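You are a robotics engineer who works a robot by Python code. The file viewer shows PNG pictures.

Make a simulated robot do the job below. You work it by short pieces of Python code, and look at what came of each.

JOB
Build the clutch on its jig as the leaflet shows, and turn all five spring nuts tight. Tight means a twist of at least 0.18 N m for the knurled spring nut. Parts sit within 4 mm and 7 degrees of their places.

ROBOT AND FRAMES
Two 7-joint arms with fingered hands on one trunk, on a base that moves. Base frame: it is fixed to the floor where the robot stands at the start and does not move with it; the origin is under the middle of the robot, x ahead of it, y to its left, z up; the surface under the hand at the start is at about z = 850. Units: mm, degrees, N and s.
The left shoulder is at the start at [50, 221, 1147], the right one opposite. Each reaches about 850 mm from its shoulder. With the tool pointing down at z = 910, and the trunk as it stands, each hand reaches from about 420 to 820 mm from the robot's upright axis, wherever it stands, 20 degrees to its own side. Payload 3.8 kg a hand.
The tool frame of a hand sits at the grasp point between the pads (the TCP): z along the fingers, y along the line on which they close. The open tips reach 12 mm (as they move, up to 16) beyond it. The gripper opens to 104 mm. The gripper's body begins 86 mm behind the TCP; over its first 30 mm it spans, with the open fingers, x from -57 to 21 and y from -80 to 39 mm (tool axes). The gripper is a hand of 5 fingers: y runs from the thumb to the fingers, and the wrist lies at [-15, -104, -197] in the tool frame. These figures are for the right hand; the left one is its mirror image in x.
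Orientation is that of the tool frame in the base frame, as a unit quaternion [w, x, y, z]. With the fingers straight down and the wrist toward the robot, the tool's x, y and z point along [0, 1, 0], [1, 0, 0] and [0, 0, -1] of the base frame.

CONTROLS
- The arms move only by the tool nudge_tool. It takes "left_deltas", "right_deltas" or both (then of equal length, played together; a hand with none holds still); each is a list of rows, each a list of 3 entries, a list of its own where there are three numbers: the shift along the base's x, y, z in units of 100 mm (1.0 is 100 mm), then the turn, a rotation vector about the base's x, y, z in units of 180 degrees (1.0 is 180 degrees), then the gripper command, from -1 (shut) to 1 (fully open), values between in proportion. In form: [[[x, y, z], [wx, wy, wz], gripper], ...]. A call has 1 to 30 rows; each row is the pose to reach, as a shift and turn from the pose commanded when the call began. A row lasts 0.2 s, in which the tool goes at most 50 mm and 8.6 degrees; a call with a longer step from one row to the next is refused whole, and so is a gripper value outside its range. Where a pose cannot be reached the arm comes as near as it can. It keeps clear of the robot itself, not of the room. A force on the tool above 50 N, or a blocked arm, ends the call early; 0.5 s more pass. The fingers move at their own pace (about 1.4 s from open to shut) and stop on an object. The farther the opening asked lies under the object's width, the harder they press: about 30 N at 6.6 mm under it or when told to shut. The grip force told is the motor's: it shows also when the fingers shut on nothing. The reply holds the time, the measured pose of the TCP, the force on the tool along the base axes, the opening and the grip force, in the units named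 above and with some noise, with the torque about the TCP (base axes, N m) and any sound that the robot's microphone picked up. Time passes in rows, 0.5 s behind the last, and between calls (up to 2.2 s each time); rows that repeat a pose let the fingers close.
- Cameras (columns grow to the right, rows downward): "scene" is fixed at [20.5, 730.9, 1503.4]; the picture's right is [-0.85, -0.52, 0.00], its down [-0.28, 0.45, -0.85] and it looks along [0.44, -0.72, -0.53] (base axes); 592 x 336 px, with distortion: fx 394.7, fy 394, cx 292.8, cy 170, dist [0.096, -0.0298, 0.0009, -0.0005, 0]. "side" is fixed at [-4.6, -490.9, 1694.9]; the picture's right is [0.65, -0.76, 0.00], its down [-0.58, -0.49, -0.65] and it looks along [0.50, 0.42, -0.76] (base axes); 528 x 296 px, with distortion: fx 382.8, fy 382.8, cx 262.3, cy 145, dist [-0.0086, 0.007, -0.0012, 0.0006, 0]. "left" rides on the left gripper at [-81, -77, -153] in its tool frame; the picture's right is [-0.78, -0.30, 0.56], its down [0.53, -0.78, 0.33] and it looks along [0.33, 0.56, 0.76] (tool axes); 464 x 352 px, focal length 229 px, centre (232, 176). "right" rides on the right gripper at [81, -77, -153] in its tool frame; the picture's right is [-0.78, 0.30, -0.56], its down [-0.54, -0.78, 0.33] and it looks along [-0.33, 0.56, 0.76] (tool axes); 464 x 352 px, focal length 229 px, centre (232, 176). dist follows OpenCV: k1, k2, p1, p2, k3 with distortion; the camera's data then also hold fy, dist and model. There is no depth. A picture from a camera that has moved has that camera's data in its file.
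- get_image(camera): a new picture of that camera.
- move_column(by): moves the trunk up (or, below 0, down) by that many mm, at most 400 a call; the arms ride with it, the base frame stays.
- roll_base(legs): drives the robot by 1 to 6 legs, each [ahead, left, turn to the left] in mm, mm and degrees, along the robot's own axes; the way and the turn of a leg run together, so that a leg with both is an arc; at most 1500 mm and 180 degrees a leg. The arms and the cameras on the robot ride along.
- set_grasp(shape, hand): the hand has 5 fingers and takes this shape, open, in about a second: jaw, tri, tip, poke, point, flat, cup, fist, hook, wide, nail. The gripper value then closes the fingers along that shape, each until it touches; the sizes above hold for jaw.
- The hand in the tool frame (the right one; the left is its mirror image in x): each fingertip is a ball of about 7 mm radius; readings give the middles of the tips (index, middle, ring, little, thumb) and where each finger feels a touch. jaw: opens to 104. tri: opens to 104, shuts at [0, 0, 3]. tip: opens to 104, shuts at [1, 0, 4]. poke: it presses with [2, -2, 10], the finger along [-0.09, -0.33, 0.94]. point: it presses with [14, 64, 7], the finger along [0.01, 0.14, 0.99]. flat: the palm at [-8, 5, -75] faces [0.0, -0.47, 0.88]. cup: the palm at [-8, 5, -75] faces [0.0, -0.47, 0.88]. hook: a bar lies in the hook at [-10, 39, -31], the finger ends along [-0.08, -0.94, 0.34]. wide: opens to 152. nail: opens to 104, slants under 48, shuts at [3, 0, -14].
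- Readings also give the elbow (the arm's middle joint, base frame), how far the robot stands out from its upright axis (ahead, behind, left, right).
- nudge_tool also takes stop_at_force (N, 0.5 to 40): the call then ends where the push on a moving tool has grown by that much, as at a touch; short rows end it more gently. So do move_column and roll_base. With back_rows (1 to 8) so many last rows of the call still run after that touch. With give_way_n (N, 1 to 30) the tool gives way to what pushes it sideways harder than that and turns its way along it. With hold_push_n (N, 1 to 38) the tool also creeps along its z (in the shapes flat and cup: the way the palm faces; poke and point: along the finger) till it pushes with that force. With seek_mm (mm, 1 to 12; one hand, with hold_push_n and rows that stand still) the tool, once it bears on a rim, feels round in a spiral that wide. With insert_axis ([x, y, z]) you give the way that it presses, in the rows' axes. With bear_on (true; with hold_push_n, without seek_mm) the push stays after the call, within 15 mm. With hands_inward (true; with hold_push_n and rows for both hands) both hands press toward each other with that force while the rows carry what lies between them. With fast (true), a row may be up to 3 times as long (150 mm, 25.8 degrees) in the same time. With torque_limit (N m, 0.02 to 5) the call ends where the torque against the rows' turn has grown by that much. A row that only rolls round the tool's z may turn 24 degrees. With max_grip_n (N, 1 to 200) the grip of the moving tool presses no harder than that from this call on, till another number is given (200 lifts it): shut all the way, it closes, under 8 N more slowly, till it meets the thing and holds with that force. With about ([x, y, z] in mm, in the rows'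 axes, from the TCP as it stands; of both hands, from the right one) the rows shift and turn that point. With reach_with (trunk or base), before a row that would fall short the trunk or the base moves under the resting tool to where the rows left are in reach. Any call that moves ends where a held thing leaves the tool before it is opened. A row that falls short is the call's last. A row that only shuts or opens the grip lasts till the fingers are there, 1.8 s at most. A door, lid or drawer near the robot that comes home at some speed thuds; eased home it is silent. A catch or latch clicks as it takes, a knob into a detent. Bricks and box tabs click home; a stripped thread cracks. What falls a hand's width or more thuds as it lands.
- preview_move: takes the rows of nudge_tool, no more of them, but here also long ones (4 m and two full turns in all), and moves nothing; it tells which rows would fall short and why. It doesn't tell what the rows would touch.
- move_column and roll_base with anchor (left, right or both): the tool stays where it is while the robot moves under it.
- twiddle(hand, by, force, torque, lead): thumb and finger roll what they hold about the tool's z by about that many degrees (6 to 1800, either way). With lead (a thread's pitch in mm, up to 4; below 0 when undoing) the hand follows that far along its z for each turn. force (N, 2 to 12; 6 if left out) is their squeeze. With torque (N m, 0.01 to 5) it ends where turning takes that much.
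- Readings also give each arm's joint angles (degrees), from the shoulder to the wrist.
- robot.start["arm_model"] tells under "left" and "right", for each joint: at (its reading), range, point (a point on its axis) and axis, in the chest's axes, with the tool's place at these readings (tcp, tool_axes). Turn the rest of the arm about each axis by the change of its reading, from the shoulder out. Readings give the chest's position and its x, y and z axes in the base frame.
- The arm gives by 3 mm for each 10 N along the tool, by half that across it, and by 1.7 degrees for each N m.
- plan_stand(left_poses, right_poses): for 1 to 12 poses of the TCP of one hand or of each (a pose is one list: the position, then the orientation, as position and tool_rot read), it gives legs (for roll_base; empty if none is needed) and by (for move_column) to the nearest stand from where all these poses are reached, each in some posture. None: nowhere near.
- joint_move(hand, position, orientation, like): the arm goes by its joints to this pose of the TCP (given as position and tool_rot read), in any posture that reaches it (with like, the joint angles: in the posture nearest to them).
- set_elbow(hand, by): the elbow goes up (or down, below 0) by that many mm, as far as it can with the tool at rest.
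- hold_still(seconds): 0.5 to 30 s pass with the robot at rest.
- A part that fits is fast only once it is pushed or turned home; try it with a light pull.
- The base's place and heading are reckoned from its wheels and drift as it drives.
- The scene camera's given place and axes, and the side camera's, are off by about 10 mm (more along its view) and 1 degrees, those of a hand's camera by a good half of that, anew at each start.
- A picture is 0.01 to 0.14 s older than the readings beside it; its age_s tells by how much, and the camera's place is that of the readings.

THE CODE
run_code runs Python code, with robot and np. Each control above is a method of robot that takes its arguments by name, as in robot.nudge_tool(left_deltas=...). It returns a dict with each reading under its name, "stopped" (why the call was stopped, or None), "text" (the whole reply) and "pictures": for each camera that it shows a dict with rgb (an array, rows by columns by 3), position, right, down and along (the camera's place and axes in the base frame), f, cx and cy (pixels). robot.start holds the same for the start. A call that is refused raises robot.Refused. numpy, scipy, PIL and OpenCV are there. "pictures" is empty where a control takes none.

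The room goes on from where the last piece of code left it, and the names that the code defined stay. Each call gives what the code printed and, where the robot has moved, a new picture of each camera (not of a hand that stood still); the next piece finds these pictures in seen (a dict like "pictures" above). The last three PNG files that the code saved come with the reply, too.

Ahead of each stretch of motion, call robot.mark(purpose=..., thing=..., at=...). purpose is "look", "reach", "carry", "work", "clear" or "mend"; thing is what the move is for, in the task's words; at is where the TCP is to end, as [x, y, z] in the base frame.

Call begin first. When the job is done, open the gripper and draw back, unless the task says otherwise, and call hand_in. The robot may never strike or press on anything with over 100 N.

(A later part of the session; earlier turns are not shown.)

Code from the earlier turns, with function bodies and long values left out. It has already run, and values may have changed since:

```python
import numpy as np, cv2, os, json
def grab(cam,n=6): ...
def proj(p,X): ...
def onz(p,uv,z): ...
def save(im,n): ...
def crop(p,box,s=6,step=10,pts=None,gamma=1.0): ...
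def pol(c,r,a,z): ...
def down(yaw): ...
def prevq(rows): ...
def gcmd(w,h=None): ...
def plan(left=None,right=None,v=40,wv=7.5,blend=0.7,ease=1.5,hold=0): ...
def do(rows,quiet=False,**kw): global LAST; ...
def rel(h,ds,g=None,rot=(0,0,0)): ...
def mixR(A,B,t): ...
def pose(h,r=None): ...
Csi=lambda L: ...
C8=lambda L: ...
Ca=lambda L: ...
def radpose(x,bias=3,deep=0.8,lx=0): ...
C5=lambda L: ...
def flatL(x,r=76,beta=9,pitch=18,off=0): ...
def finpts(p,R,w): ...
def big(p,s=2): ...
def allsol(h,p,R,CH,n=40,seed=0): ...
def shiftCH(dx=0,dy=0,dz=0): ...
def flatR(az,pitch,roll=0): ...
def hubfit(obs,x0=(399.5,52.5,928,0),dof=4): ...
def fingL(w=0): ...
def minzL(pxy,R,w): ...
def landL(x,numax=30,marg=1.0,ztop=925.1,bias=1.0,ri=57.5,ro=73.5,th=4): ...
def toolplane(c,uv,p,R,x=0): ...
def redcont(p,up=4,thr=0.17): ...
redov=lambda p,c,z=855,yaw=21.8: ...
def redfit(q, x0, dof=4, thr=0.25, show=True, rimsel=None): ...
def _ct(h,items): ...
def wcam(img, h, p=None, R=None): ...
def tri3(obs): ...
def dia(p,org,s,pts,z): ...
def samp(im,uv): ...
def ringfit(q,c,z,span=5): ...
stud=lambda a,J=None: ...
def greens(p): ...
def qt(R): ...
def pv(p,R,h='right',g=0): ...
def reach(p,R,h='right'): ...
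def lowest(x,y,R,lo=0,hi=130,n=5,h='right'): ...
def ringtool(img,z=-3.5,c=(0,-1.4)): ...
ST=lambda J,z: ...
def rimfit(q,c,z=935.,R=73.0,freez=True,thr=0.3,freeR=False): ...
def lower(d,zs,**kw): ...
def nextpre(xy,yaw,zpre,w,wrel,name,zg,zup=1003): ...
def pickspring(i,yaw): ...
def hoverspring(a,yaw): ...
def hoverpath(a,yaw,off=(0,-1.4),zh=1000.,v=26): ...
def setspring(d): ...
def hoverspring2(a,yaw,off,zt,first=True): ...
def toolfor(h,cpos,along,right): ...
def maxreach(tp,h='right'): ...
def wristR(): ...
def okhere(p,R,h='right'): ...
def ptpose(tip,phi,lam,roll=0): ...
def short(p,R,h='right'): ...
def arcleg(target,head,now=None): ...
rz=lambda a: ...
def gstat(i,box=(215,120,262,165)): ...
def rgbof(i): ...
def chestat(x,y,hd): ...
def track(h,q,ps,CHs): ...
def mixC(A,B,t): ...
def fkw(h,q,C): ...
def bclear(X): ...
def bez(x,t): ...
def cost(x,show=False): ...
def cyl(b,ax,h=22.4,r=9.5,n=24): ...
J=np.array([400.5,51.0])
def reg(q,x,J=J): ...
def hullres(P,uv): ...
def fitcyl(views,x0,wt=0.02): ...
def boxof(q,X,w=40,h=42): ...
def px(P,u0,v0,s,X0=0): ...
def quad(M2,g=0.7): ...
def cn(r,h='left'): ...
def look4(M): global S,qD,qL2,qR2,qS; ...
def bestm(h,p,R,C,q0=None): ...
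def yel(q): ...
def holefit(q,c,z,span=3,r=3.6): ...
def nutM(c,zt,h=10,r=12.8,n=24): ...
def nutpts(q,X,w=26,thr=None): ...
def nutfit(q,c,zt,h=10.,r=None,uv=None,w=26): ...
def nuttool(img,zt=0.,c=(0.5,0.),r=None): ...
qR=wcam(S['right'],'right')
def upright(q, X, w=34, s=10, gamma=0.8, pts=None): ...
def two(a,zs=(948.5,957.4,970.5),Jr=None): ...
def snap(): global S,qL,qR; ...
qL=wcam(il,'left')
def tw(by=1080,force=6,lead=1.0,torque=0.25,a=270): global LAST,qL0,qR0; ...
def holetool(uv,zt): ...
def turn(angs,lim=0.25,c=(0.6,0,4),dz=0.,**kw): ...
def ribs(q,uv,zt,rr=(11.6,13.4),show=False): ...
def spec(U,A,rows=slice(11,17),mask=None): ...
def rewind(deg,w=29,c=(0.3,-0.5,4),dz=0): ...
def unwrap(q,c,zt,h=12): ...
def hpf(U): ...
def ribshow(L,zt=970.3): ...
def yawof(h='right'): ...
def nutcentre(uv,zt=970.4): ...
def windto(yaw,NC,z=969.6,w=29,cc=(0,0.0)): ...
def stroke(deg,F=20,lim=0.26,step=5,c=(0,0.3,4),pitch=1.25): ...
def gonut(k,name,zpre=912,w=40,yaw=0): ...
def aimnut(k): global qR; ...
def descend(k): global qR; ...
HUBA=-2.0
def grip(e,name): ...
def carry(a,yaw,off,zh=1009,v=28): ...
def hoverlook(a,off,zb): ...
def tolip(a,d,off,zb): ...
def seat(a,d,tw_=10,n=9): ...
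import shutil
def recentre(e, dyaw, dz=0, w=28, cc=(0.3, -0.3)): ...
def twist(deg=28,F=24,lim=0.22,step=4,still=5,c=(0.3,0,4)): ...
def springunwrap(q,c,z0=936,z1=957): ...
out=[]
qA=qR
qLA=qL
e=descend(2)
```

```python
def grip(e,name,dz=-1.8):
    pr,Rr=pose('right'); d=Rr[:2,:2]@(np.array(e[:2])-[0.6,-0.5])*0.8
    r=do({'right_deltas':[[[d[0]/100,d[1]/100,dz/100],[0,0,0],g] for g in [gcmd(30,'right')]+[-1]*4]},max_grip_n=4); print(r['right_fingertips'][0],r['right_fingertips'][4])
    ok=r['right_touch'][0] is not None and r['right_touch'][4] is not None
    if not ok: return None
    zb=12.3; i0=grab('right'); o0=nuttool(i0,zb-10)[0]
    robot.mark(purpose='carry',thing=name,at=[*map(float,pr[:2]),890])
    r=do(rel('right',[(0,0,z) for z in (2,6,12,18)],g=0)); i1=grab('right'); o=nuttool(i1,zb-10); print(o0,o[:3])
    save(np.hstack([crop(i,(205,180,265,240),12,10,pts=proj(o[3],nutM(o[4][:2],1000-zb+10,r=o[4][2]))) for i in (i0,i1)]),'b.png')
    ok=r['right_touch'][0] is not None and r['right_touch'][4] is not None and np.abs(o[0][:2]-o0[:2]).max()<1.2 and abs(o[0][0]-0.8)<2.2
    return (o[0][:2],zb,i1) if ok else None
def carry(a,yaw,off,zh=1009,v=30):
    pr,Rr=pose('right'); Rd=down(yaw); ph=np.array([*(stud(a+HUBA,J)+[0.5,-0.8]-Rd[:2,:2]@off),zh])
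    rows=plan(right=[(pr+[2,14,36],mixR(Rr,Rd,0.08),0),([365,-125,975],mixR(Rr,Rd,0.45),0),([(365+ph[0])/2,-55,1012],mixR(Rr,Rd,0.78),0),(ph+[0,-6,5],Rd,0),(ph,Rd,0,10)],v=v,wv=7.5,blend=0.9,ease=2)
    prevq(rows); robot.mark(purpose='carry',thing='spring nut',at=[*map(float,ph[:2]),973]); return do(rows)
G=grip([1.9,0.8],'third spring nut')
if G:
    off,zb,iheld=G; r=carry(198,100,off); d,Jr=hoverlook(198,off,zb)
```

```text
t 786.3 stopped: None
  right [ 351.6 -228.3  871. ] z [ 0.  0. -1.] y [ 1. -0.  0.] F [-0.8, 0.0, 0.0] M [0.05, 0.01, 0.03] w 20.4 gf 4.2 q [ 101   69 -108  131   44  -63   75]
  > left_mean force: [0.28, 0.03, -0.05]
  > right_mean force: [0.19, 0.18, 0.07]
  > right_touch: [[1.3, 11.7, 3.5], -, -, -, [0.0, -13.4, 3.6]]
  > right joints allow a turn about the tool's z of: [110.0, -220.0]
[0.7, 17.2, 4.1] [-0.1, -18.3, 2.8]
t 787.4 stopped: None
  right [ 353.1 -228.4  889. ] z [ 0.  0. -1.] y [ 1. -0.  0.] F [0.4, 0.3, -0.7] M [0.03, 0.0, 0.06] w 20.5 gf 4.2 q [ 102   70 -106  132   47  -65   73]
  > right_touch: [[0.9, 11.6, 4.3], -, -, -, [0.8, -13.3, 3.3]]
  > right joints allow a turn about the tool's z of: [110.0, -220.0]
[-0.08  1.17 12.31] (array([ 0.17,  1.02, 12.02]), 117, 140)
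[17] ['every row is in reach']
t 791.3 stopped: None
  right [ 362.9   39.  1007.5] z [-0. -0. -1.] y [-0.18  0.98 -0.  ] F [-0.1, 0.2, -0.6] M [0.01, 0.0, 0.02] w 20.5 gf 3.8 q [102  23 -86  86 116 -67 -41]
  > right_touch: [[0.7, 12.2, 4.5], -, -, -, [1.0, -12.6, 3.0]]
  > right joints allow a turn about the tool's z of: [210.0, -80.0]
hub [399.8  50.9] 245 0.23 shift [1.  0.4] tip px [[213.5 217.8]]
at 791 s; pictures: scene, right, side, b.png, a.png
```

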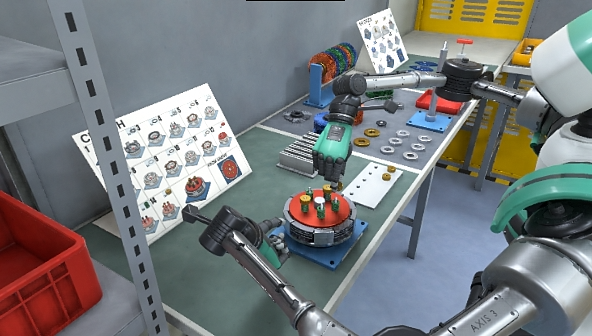

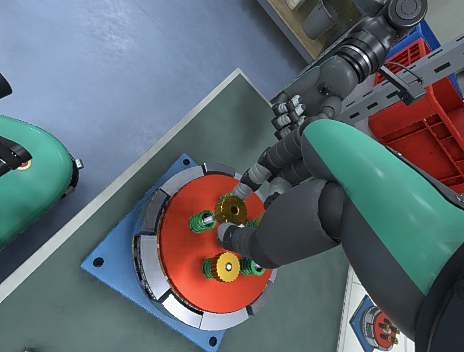

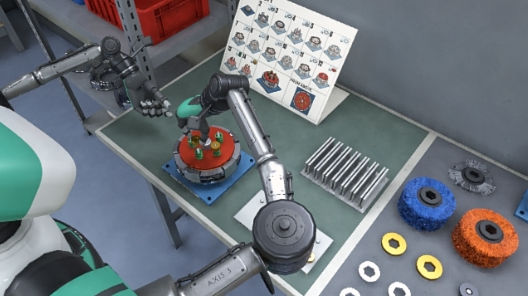

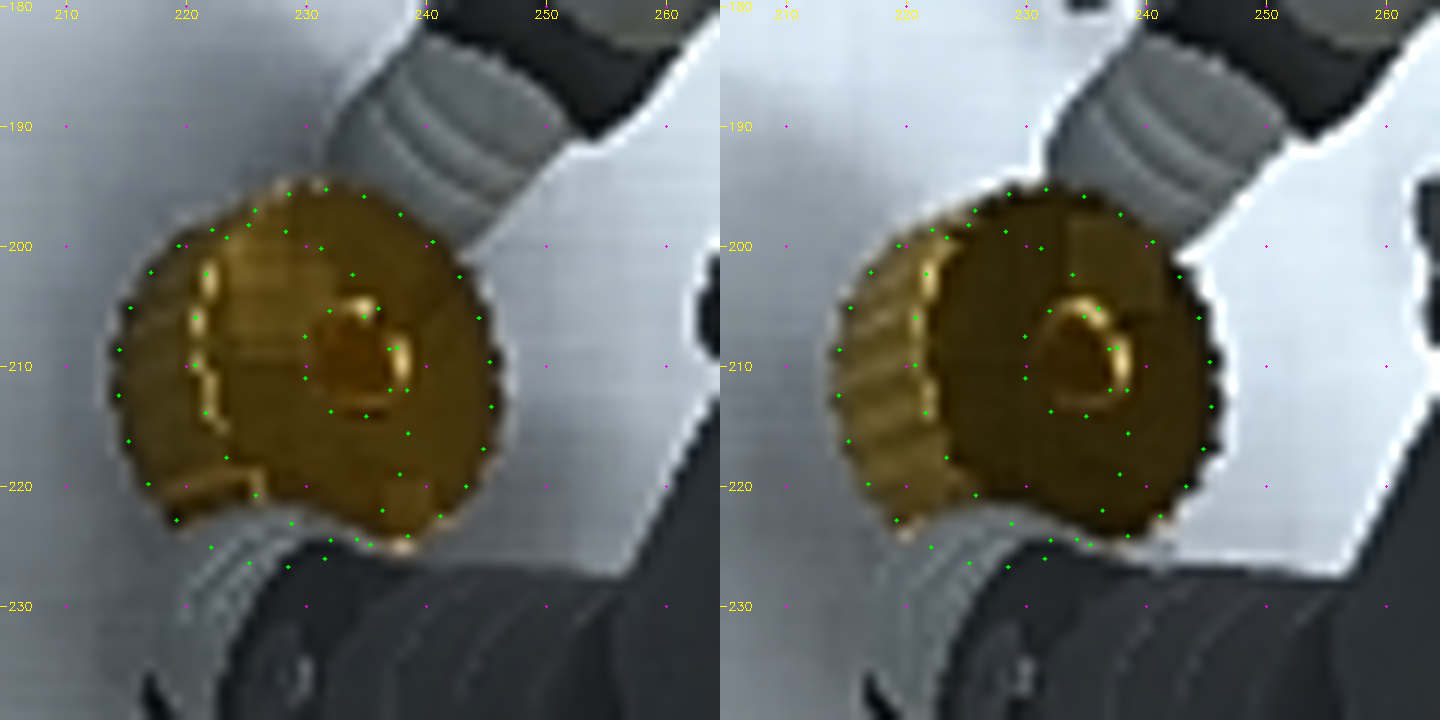

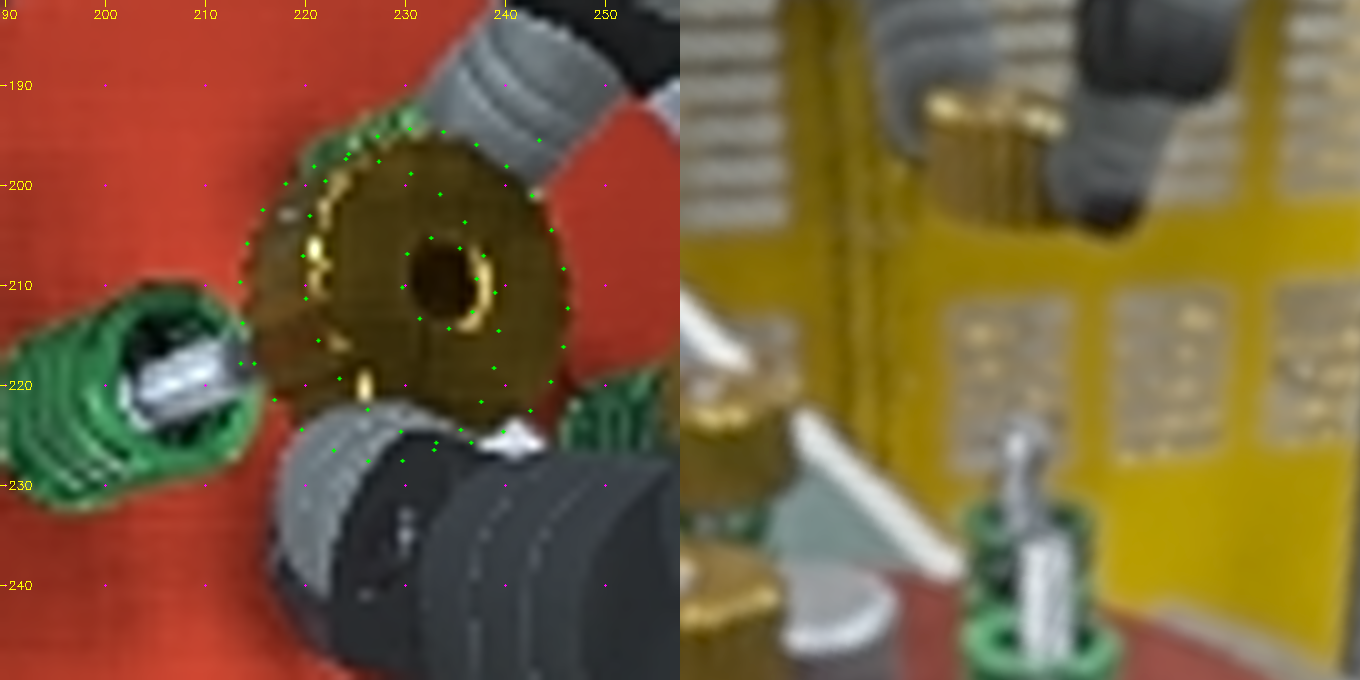

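```python
pr,Rr=pose('right'); st=np.ravel(onz(qR,[(213.0,217.3)],970.4))[:2]; d1=st-(pr[:2]+Rr[:2,:2]@off+Rr[:2,2]*12); print(d1,d)
d2=tolip(198,(d+d1)/2,off,zb)
```

```text
[0.36 0.48] [1.03 0.4 ]
t 792.6 stopped: None
  right [365.5  40.4 985.3] z [ 0.  0. -1.] y [-0.17  0.98  0.  ] F [-0.8, 0.1, -1.0] M [0.02, -0.02, 0.03] w 20.5 gf 4.4 q [101  24 -88  86 116 -64 -42]
  > right_touch: [[1.0, 12.4, 3.8], -, -, -, [2.1, -12.2, 2.8]]
  > right joints allow a turn about the tool's z of: [220.0, -80.0]
rest [-0.39  0.07]
at 793 s; pictures: scene, right, side, a.png
```

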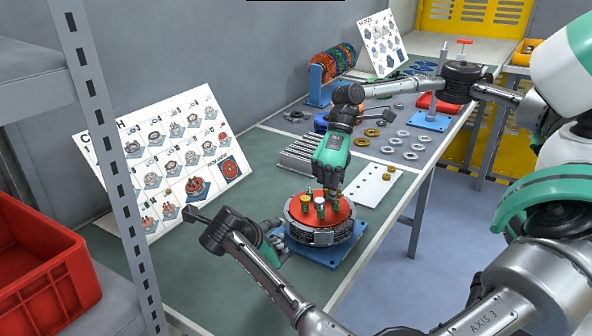

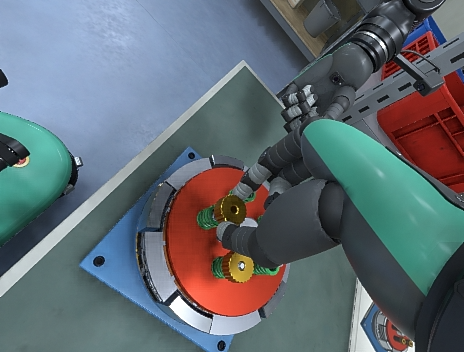

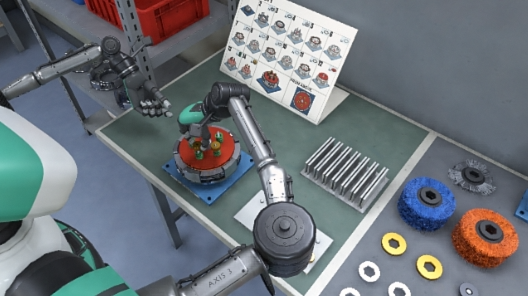

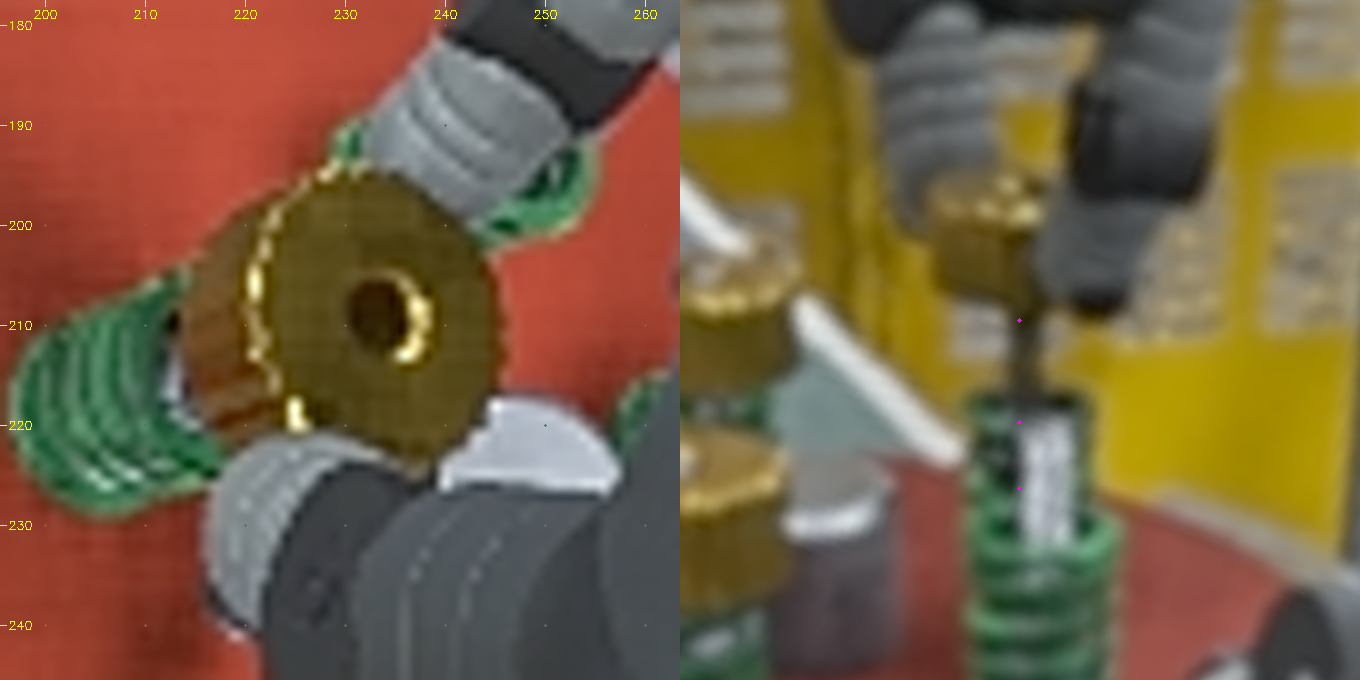

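```python
def seat(a,d,tw_=8,n=12):
    pr,Rr=pose('right'); robot.mark(purpose='work',thing='spring nut',at=[float(pr[0]),float(pr[1]),975])
    rows={'right_deltas':[[[d[0]/100,d[1]/100,0],[0,0,-tw_*min(1,max(0,i-1)/7)/180],-1] for i in range(n)]}
    r=do(rows,hold_push_n=2.5,max_grip_n=6,about=[float(v) for v in Rr@[0.7,0,4]]); print(r['right_fingertips'][0],r['right_fingertips'][4]); snap(); two(a); return r
r=seat(198,[0,0],tw_=-5)
```

```text
t 795.2 stopped: None
  right [365.6  39.8 976.4] z [-0. -0. -1.] y [-0.26  0.97  0.  ] F [-1.1, -0.2, 2.9] M [-0.02, 0.03, -0.02] w 19.1 gf 5.8 q [ 99  22 -87  84 117 -67 -48]
  > left_mean force: [0.02, 0.13, -0.22]
  > right_mean force: [-0.83, 0.01, 0.65]
  > right_touch: [[1.2, 13.3, 3.7], -, -, -, [0.9, -13.4, 2.3]]
  > right joints allow a turn about the tool's z of: [220.0, -80.0]
[0.7, 17.2, 4.1] [-0.3, -18.9, 3.0]
at 795 s; pictures: scene, right, side, a.png
```

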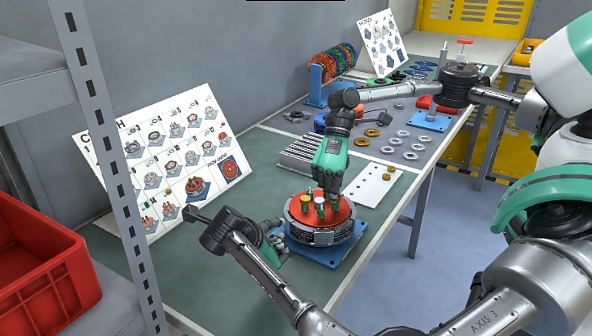

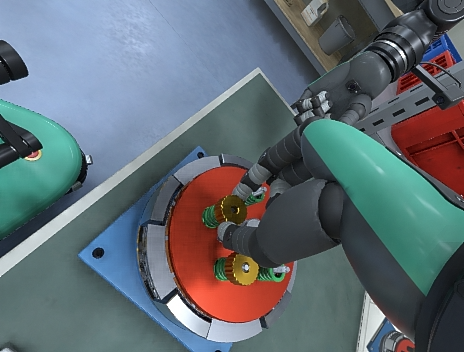

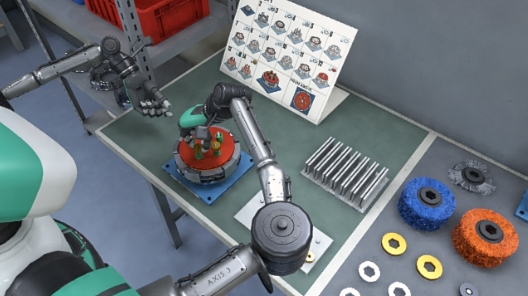

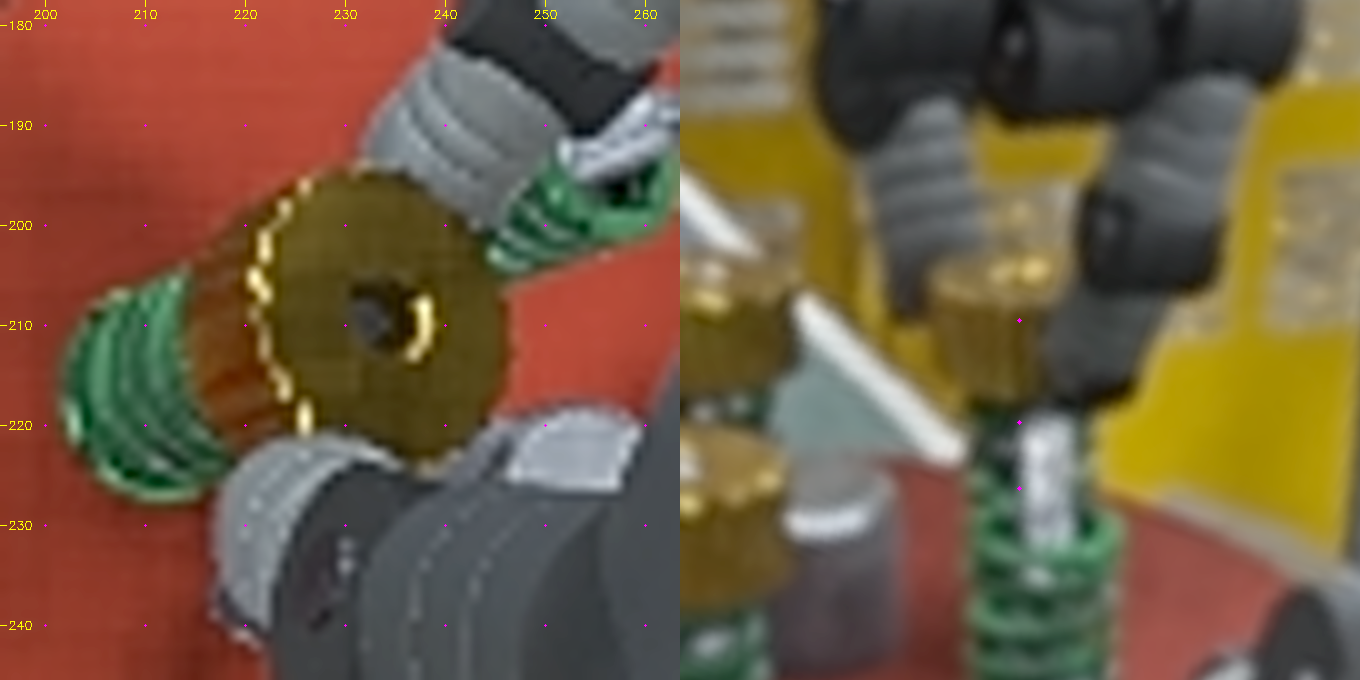

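```python
r=tw(by=900,force=7,lead=1.7,torque=0.07,a=198)
```

```text
['clock: 839.0', 'right_position: [365.2, 40.2, 970.1]', 'right_tool_rot: [-0.001, -0.13, 0.992, -0.001]', 'right_force: [-0.4, -0.4, -0.3]', 'right_moment: [0.02, -0.03, 0.02]', 'right_width: 28.9', 'right_grasp_force: 0.0', 'right_joint angles: [98.4, 22.1, -87.3, 83.8, 116.9, -66.8, -48.4]', 'fingers rolled: 897.0', 'strokes: 22'] [3.9, 21.7, 4.1] [-3.9, -22.5, 2.4] 127
at 839 s; pictures: scene, right, side, a.png
```

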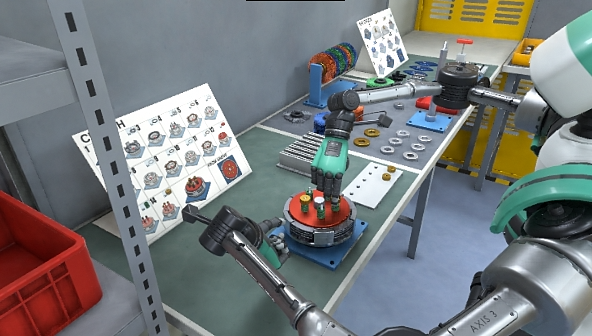

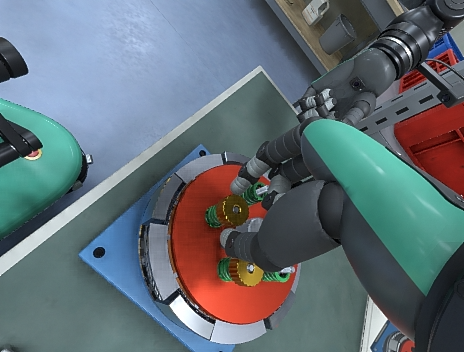

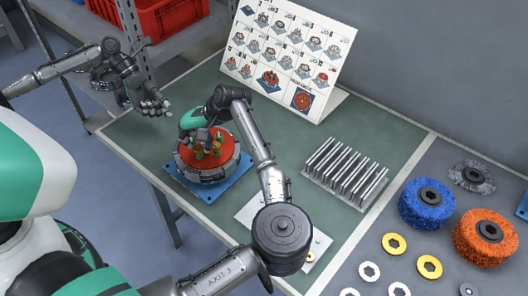

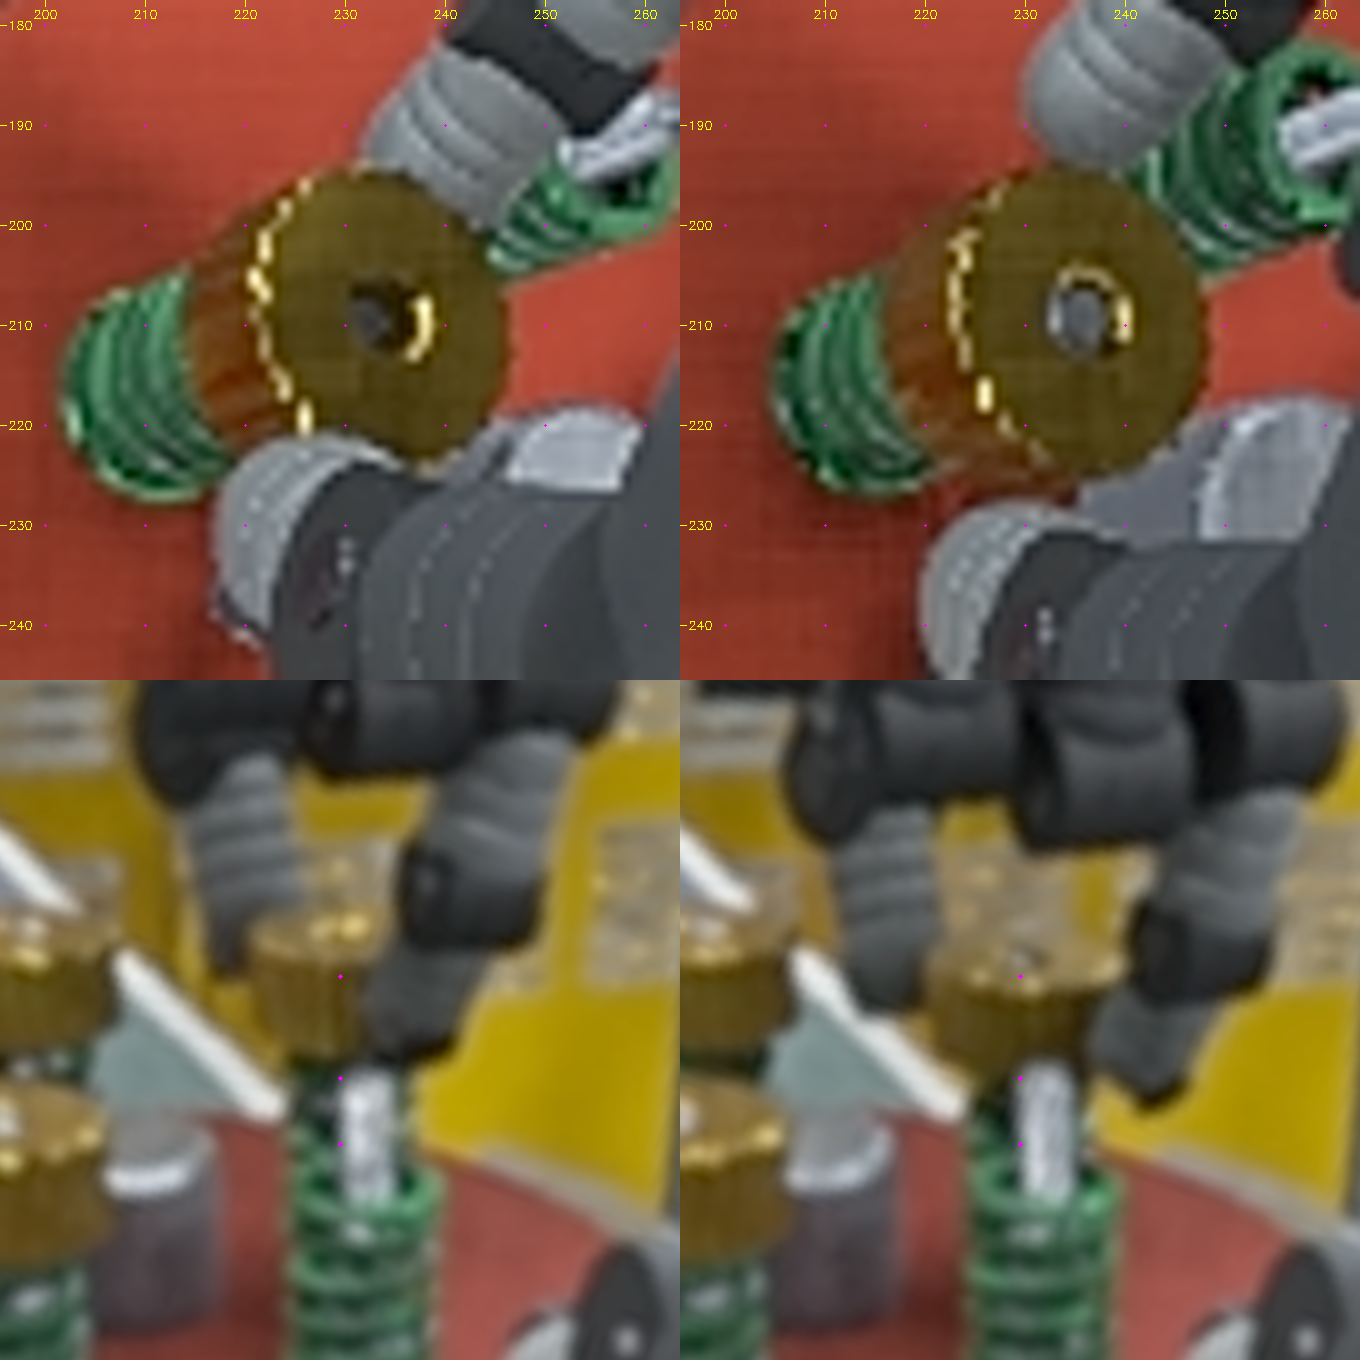

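```python
r=tw(by=450,force=12,lead=0.8,torque=0.07,a=198)
```

```text
['clock: 851.9', 'right_position: [365.2, 40.2, 969.8]', 'right_tool_rot: [-0.001, -0.13, 0.992, -0.001]', 'right_force: [-1.2, 0.1, -0.5]', 'right_mean force: [0.81, -0.4, -0.05]', 'right_moment: [-0.01, -0.02, 0.0]', 'right_width: 31.3', 'right_grasp_force: 0.1', 'right_joint angles: [98.3, 22.1, -87.3, 83.7, 116.8, -66.8, -48.5]', 'fingers rolled: 203.0', 'strokes: 5', 'stopped: the twist at the wrist rose to the torque asked for'] [0.1, 22.0, 4.5] [-0.5, -22.5, 2.9] 39
at 852 s; pictures: scene, side, a.png
```

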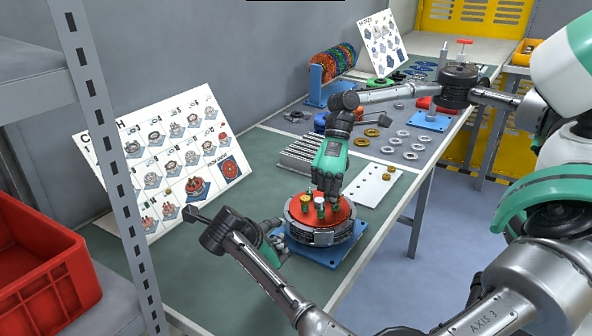

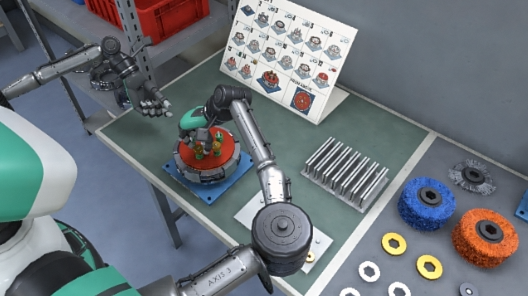

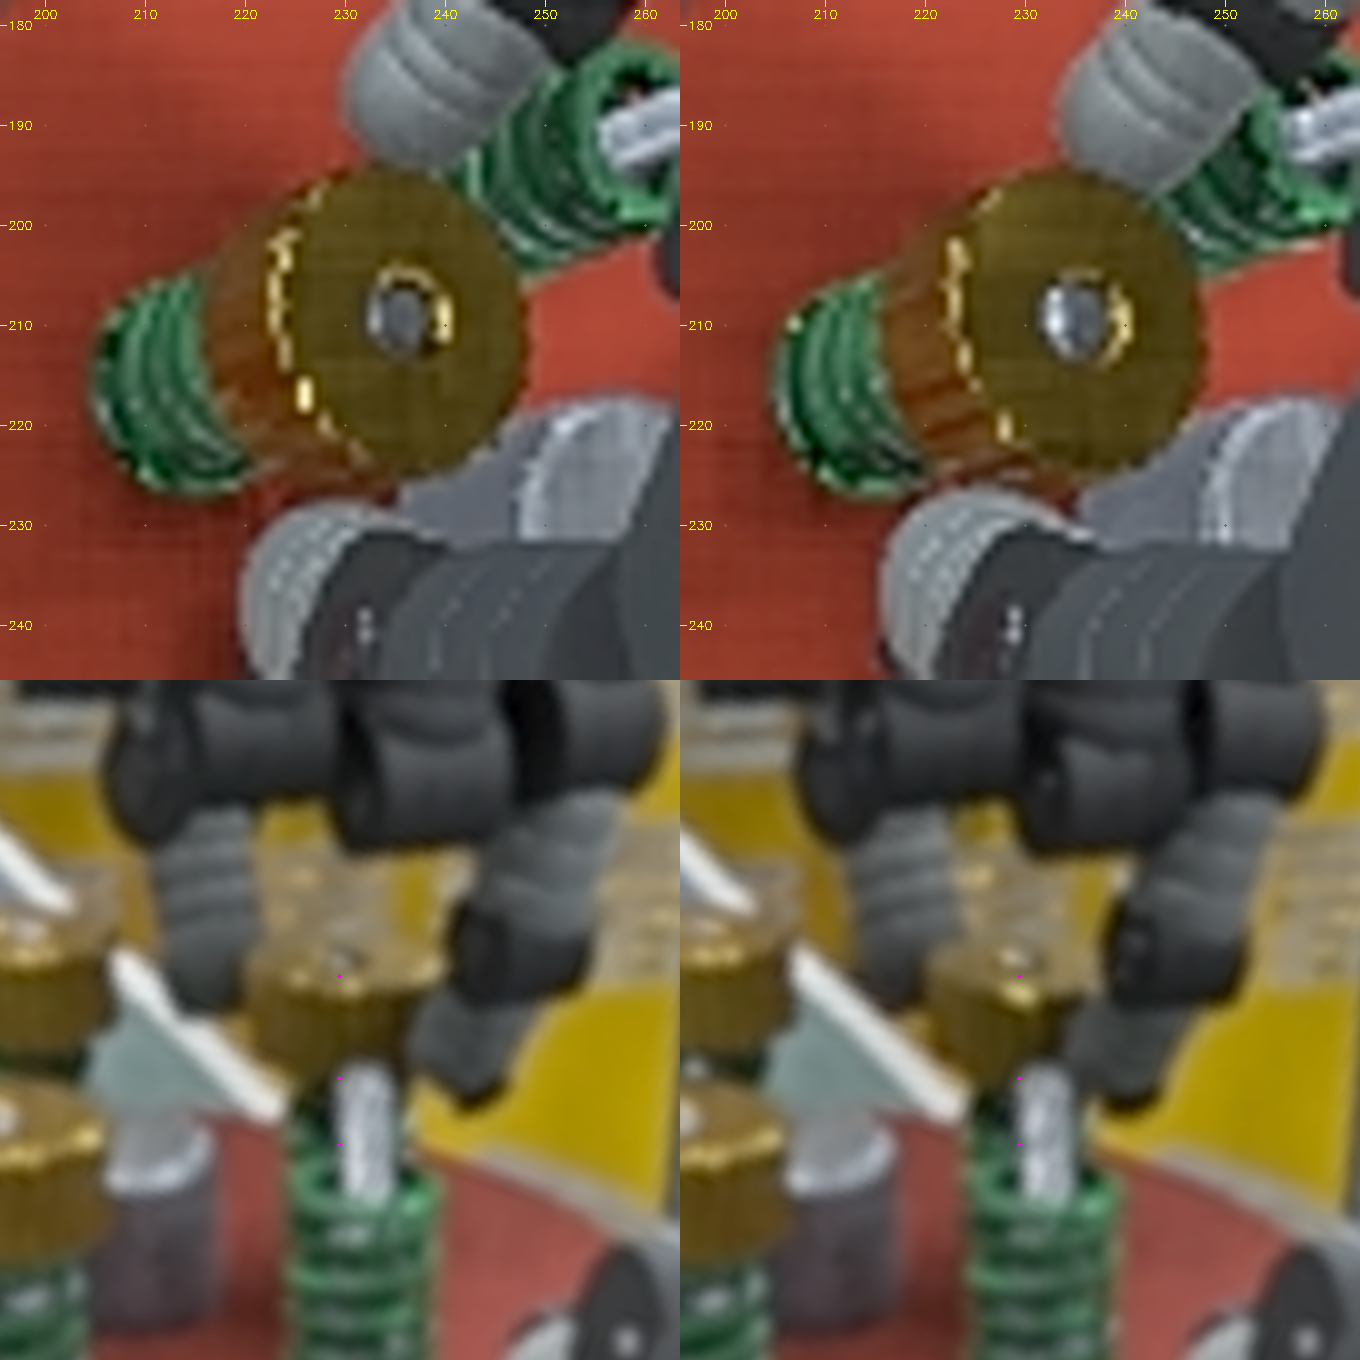

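```python
r=tw(by=45,force=12,lead=0.1,torque=0.21,a=198)
```

```text
['clock: 861.3', 'right_position: [365.2, 40.3, 969.7]', 'right_tool_rot: [-0.001, -0.13, 0.992, -0.001]', 'right_force: [-0.1, -0.1, 0.3]', 'right_mean force: [0.32, 0.16, -0.17]', 'right_moment: [-0.02, -0.02, -0.01]', 'right_width: 30.5', 'right_grasp_force: 0.0', 'right_joint angles: [98.3, 22.1, -87.3, 83.7, 116.8, -66.8, -48.5]', 'fingers rolled: 44.0', 'strokes: 3'] [4.1, 20.9, 4.1] [-4.3, -22.5, 2.5] 29
at 861 s; pictures: scene, side, a.png
```

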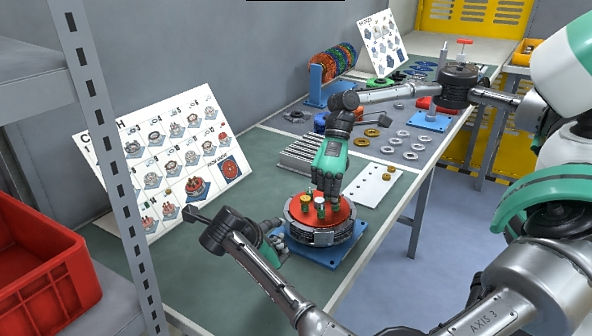

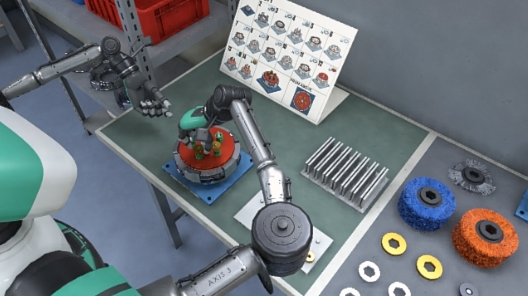

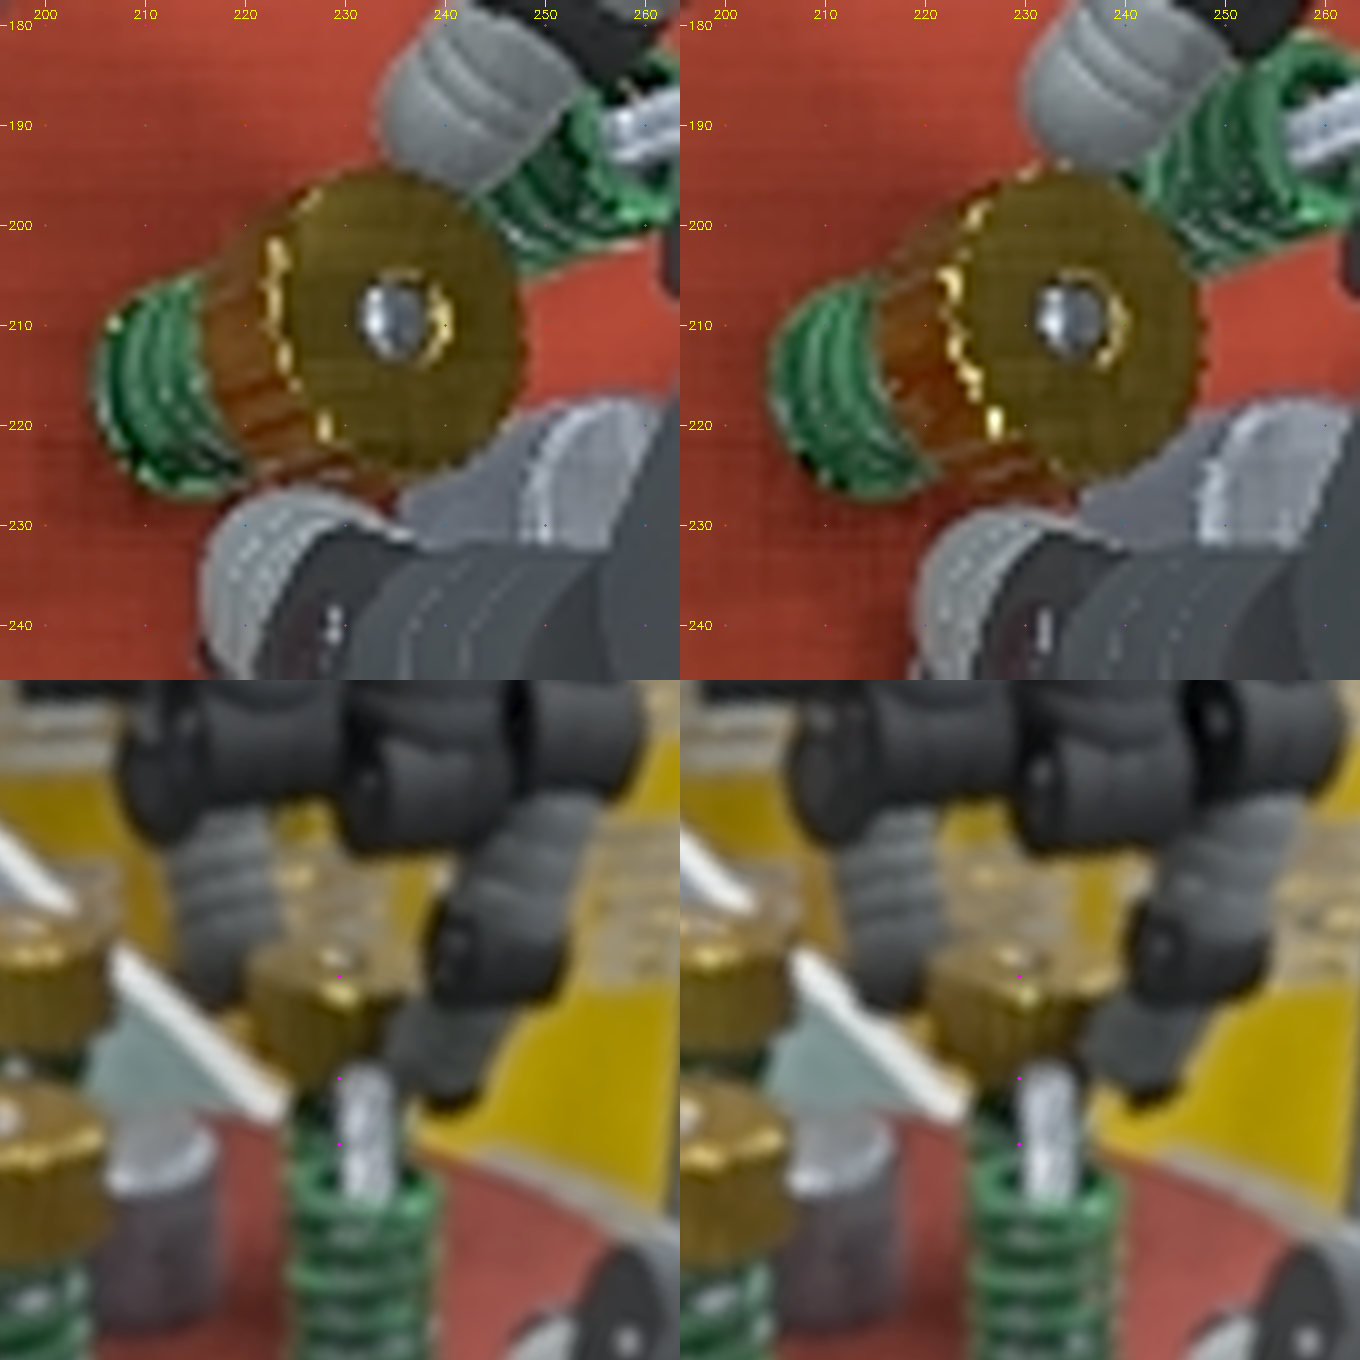

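```python
r=tw(by=130,force=12,lead=0.1,torque=0.2,a=198)
```

```text
['clock: 879.2', 'right_position: [370.9, 32.7, 971.0]', 'right_tool_rot: [0.002, 0.41, 0.912, -0.002]', 'right_force: [0.2, -0.4, -0.4]', 'right_mean force: [0.89, -1.97, 0.02]', 'right_moment: [-0.02, 0.0, -0.03]', 'right_width: 28.5', 'right_grasp_force: 0.1', 'right_joint angles: [89.5, 28.0, -78.4, 108.4, 62.2, -70.3, 39.4]', 'fingers rolled: 130.0', 'strokes: 4'] [0.9, 17.2, 1.6] [-0.2, -18.4, 1.5] 49
at 879 s; pictures: scene, right, side, a.png
```

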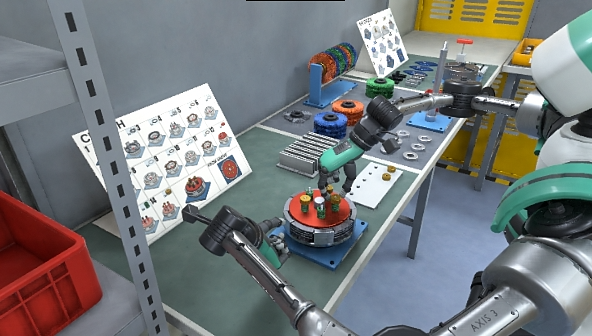

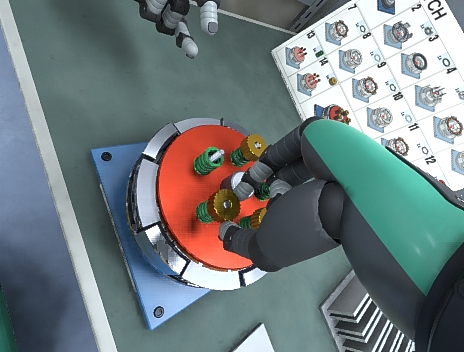

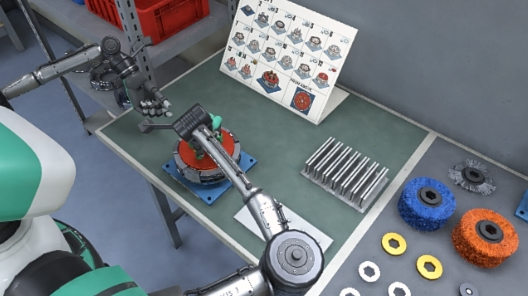

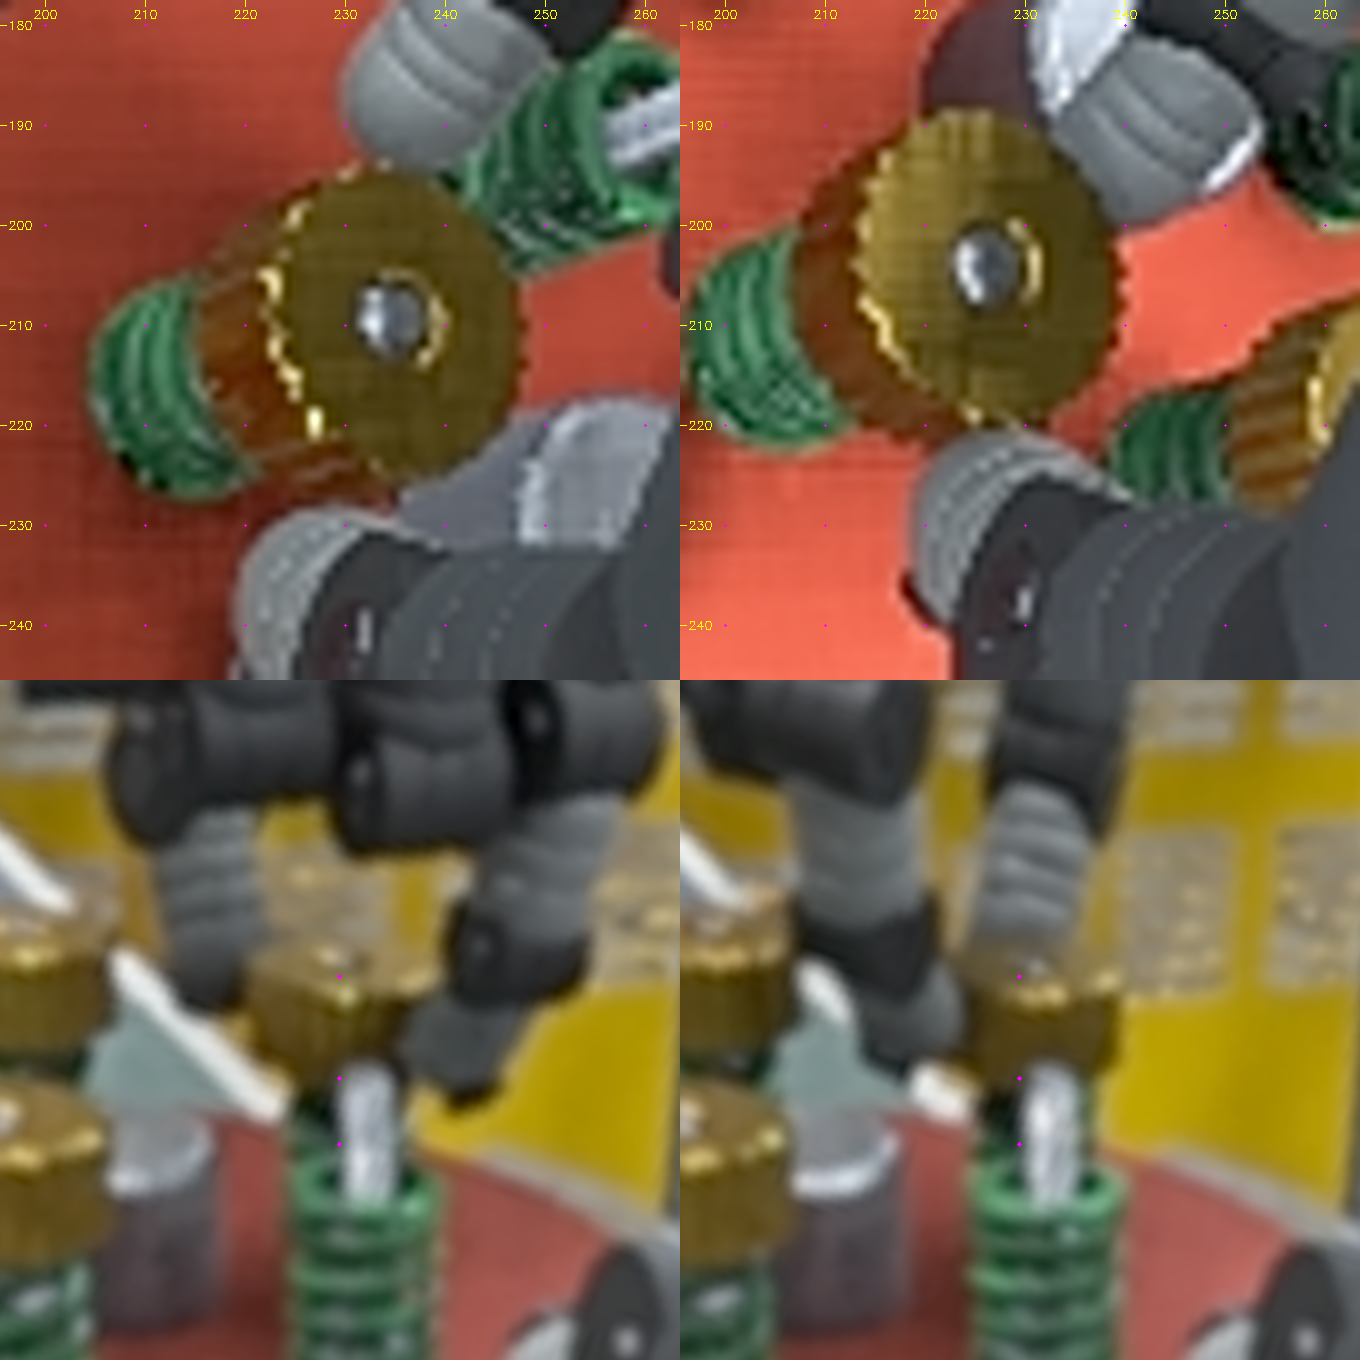

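```python
r=gonut(3,'fourth spring nut',w=45); c,a=aimnut(3); e=descend(3)
```

```text
t 882.6 stopped: None
  right [ 350.1 -273.3  911.2] z [-0.    0.01 -1.  ] y [1. 0. 0.] F [0.7, 0.1, -0.5] M [0.01, -0.03, -0.02] w 45.0 gf 0.2 q [ 78  79 -77 132  52 -65  59]
  > right joints allow a turn about the tool's z of: [110.0, -220.0]
nut [ 349.07 -274.14   11.94] 117 122
hole [ 348.39 -273.73] 1.31 outline [ 348.78 -273.99   12.28]
t 884.6 stopped: None
  right [ 347.3 -274.2  872.4] z [ 0.01 -0.   -1.  ] y [ 1.   -0.    0.01] F [0.9, 0.5, 0.0] M [-0.03, -0.02, 0.05] w 33.9 gf 0.1 q [ 73  78 -80 131  44 -62  63]
  > right joints allow a turn about the tool's z of: [110.0, -220.0]
[ 347.68 -273.72   12.08] 139 140 in tool [0.51 0.34 7.4 ] [-0.9, 25.5, 4.5] [0.1, -24.8, 3.0]
at 885 s; pictures: scene, right, side, a.png
```

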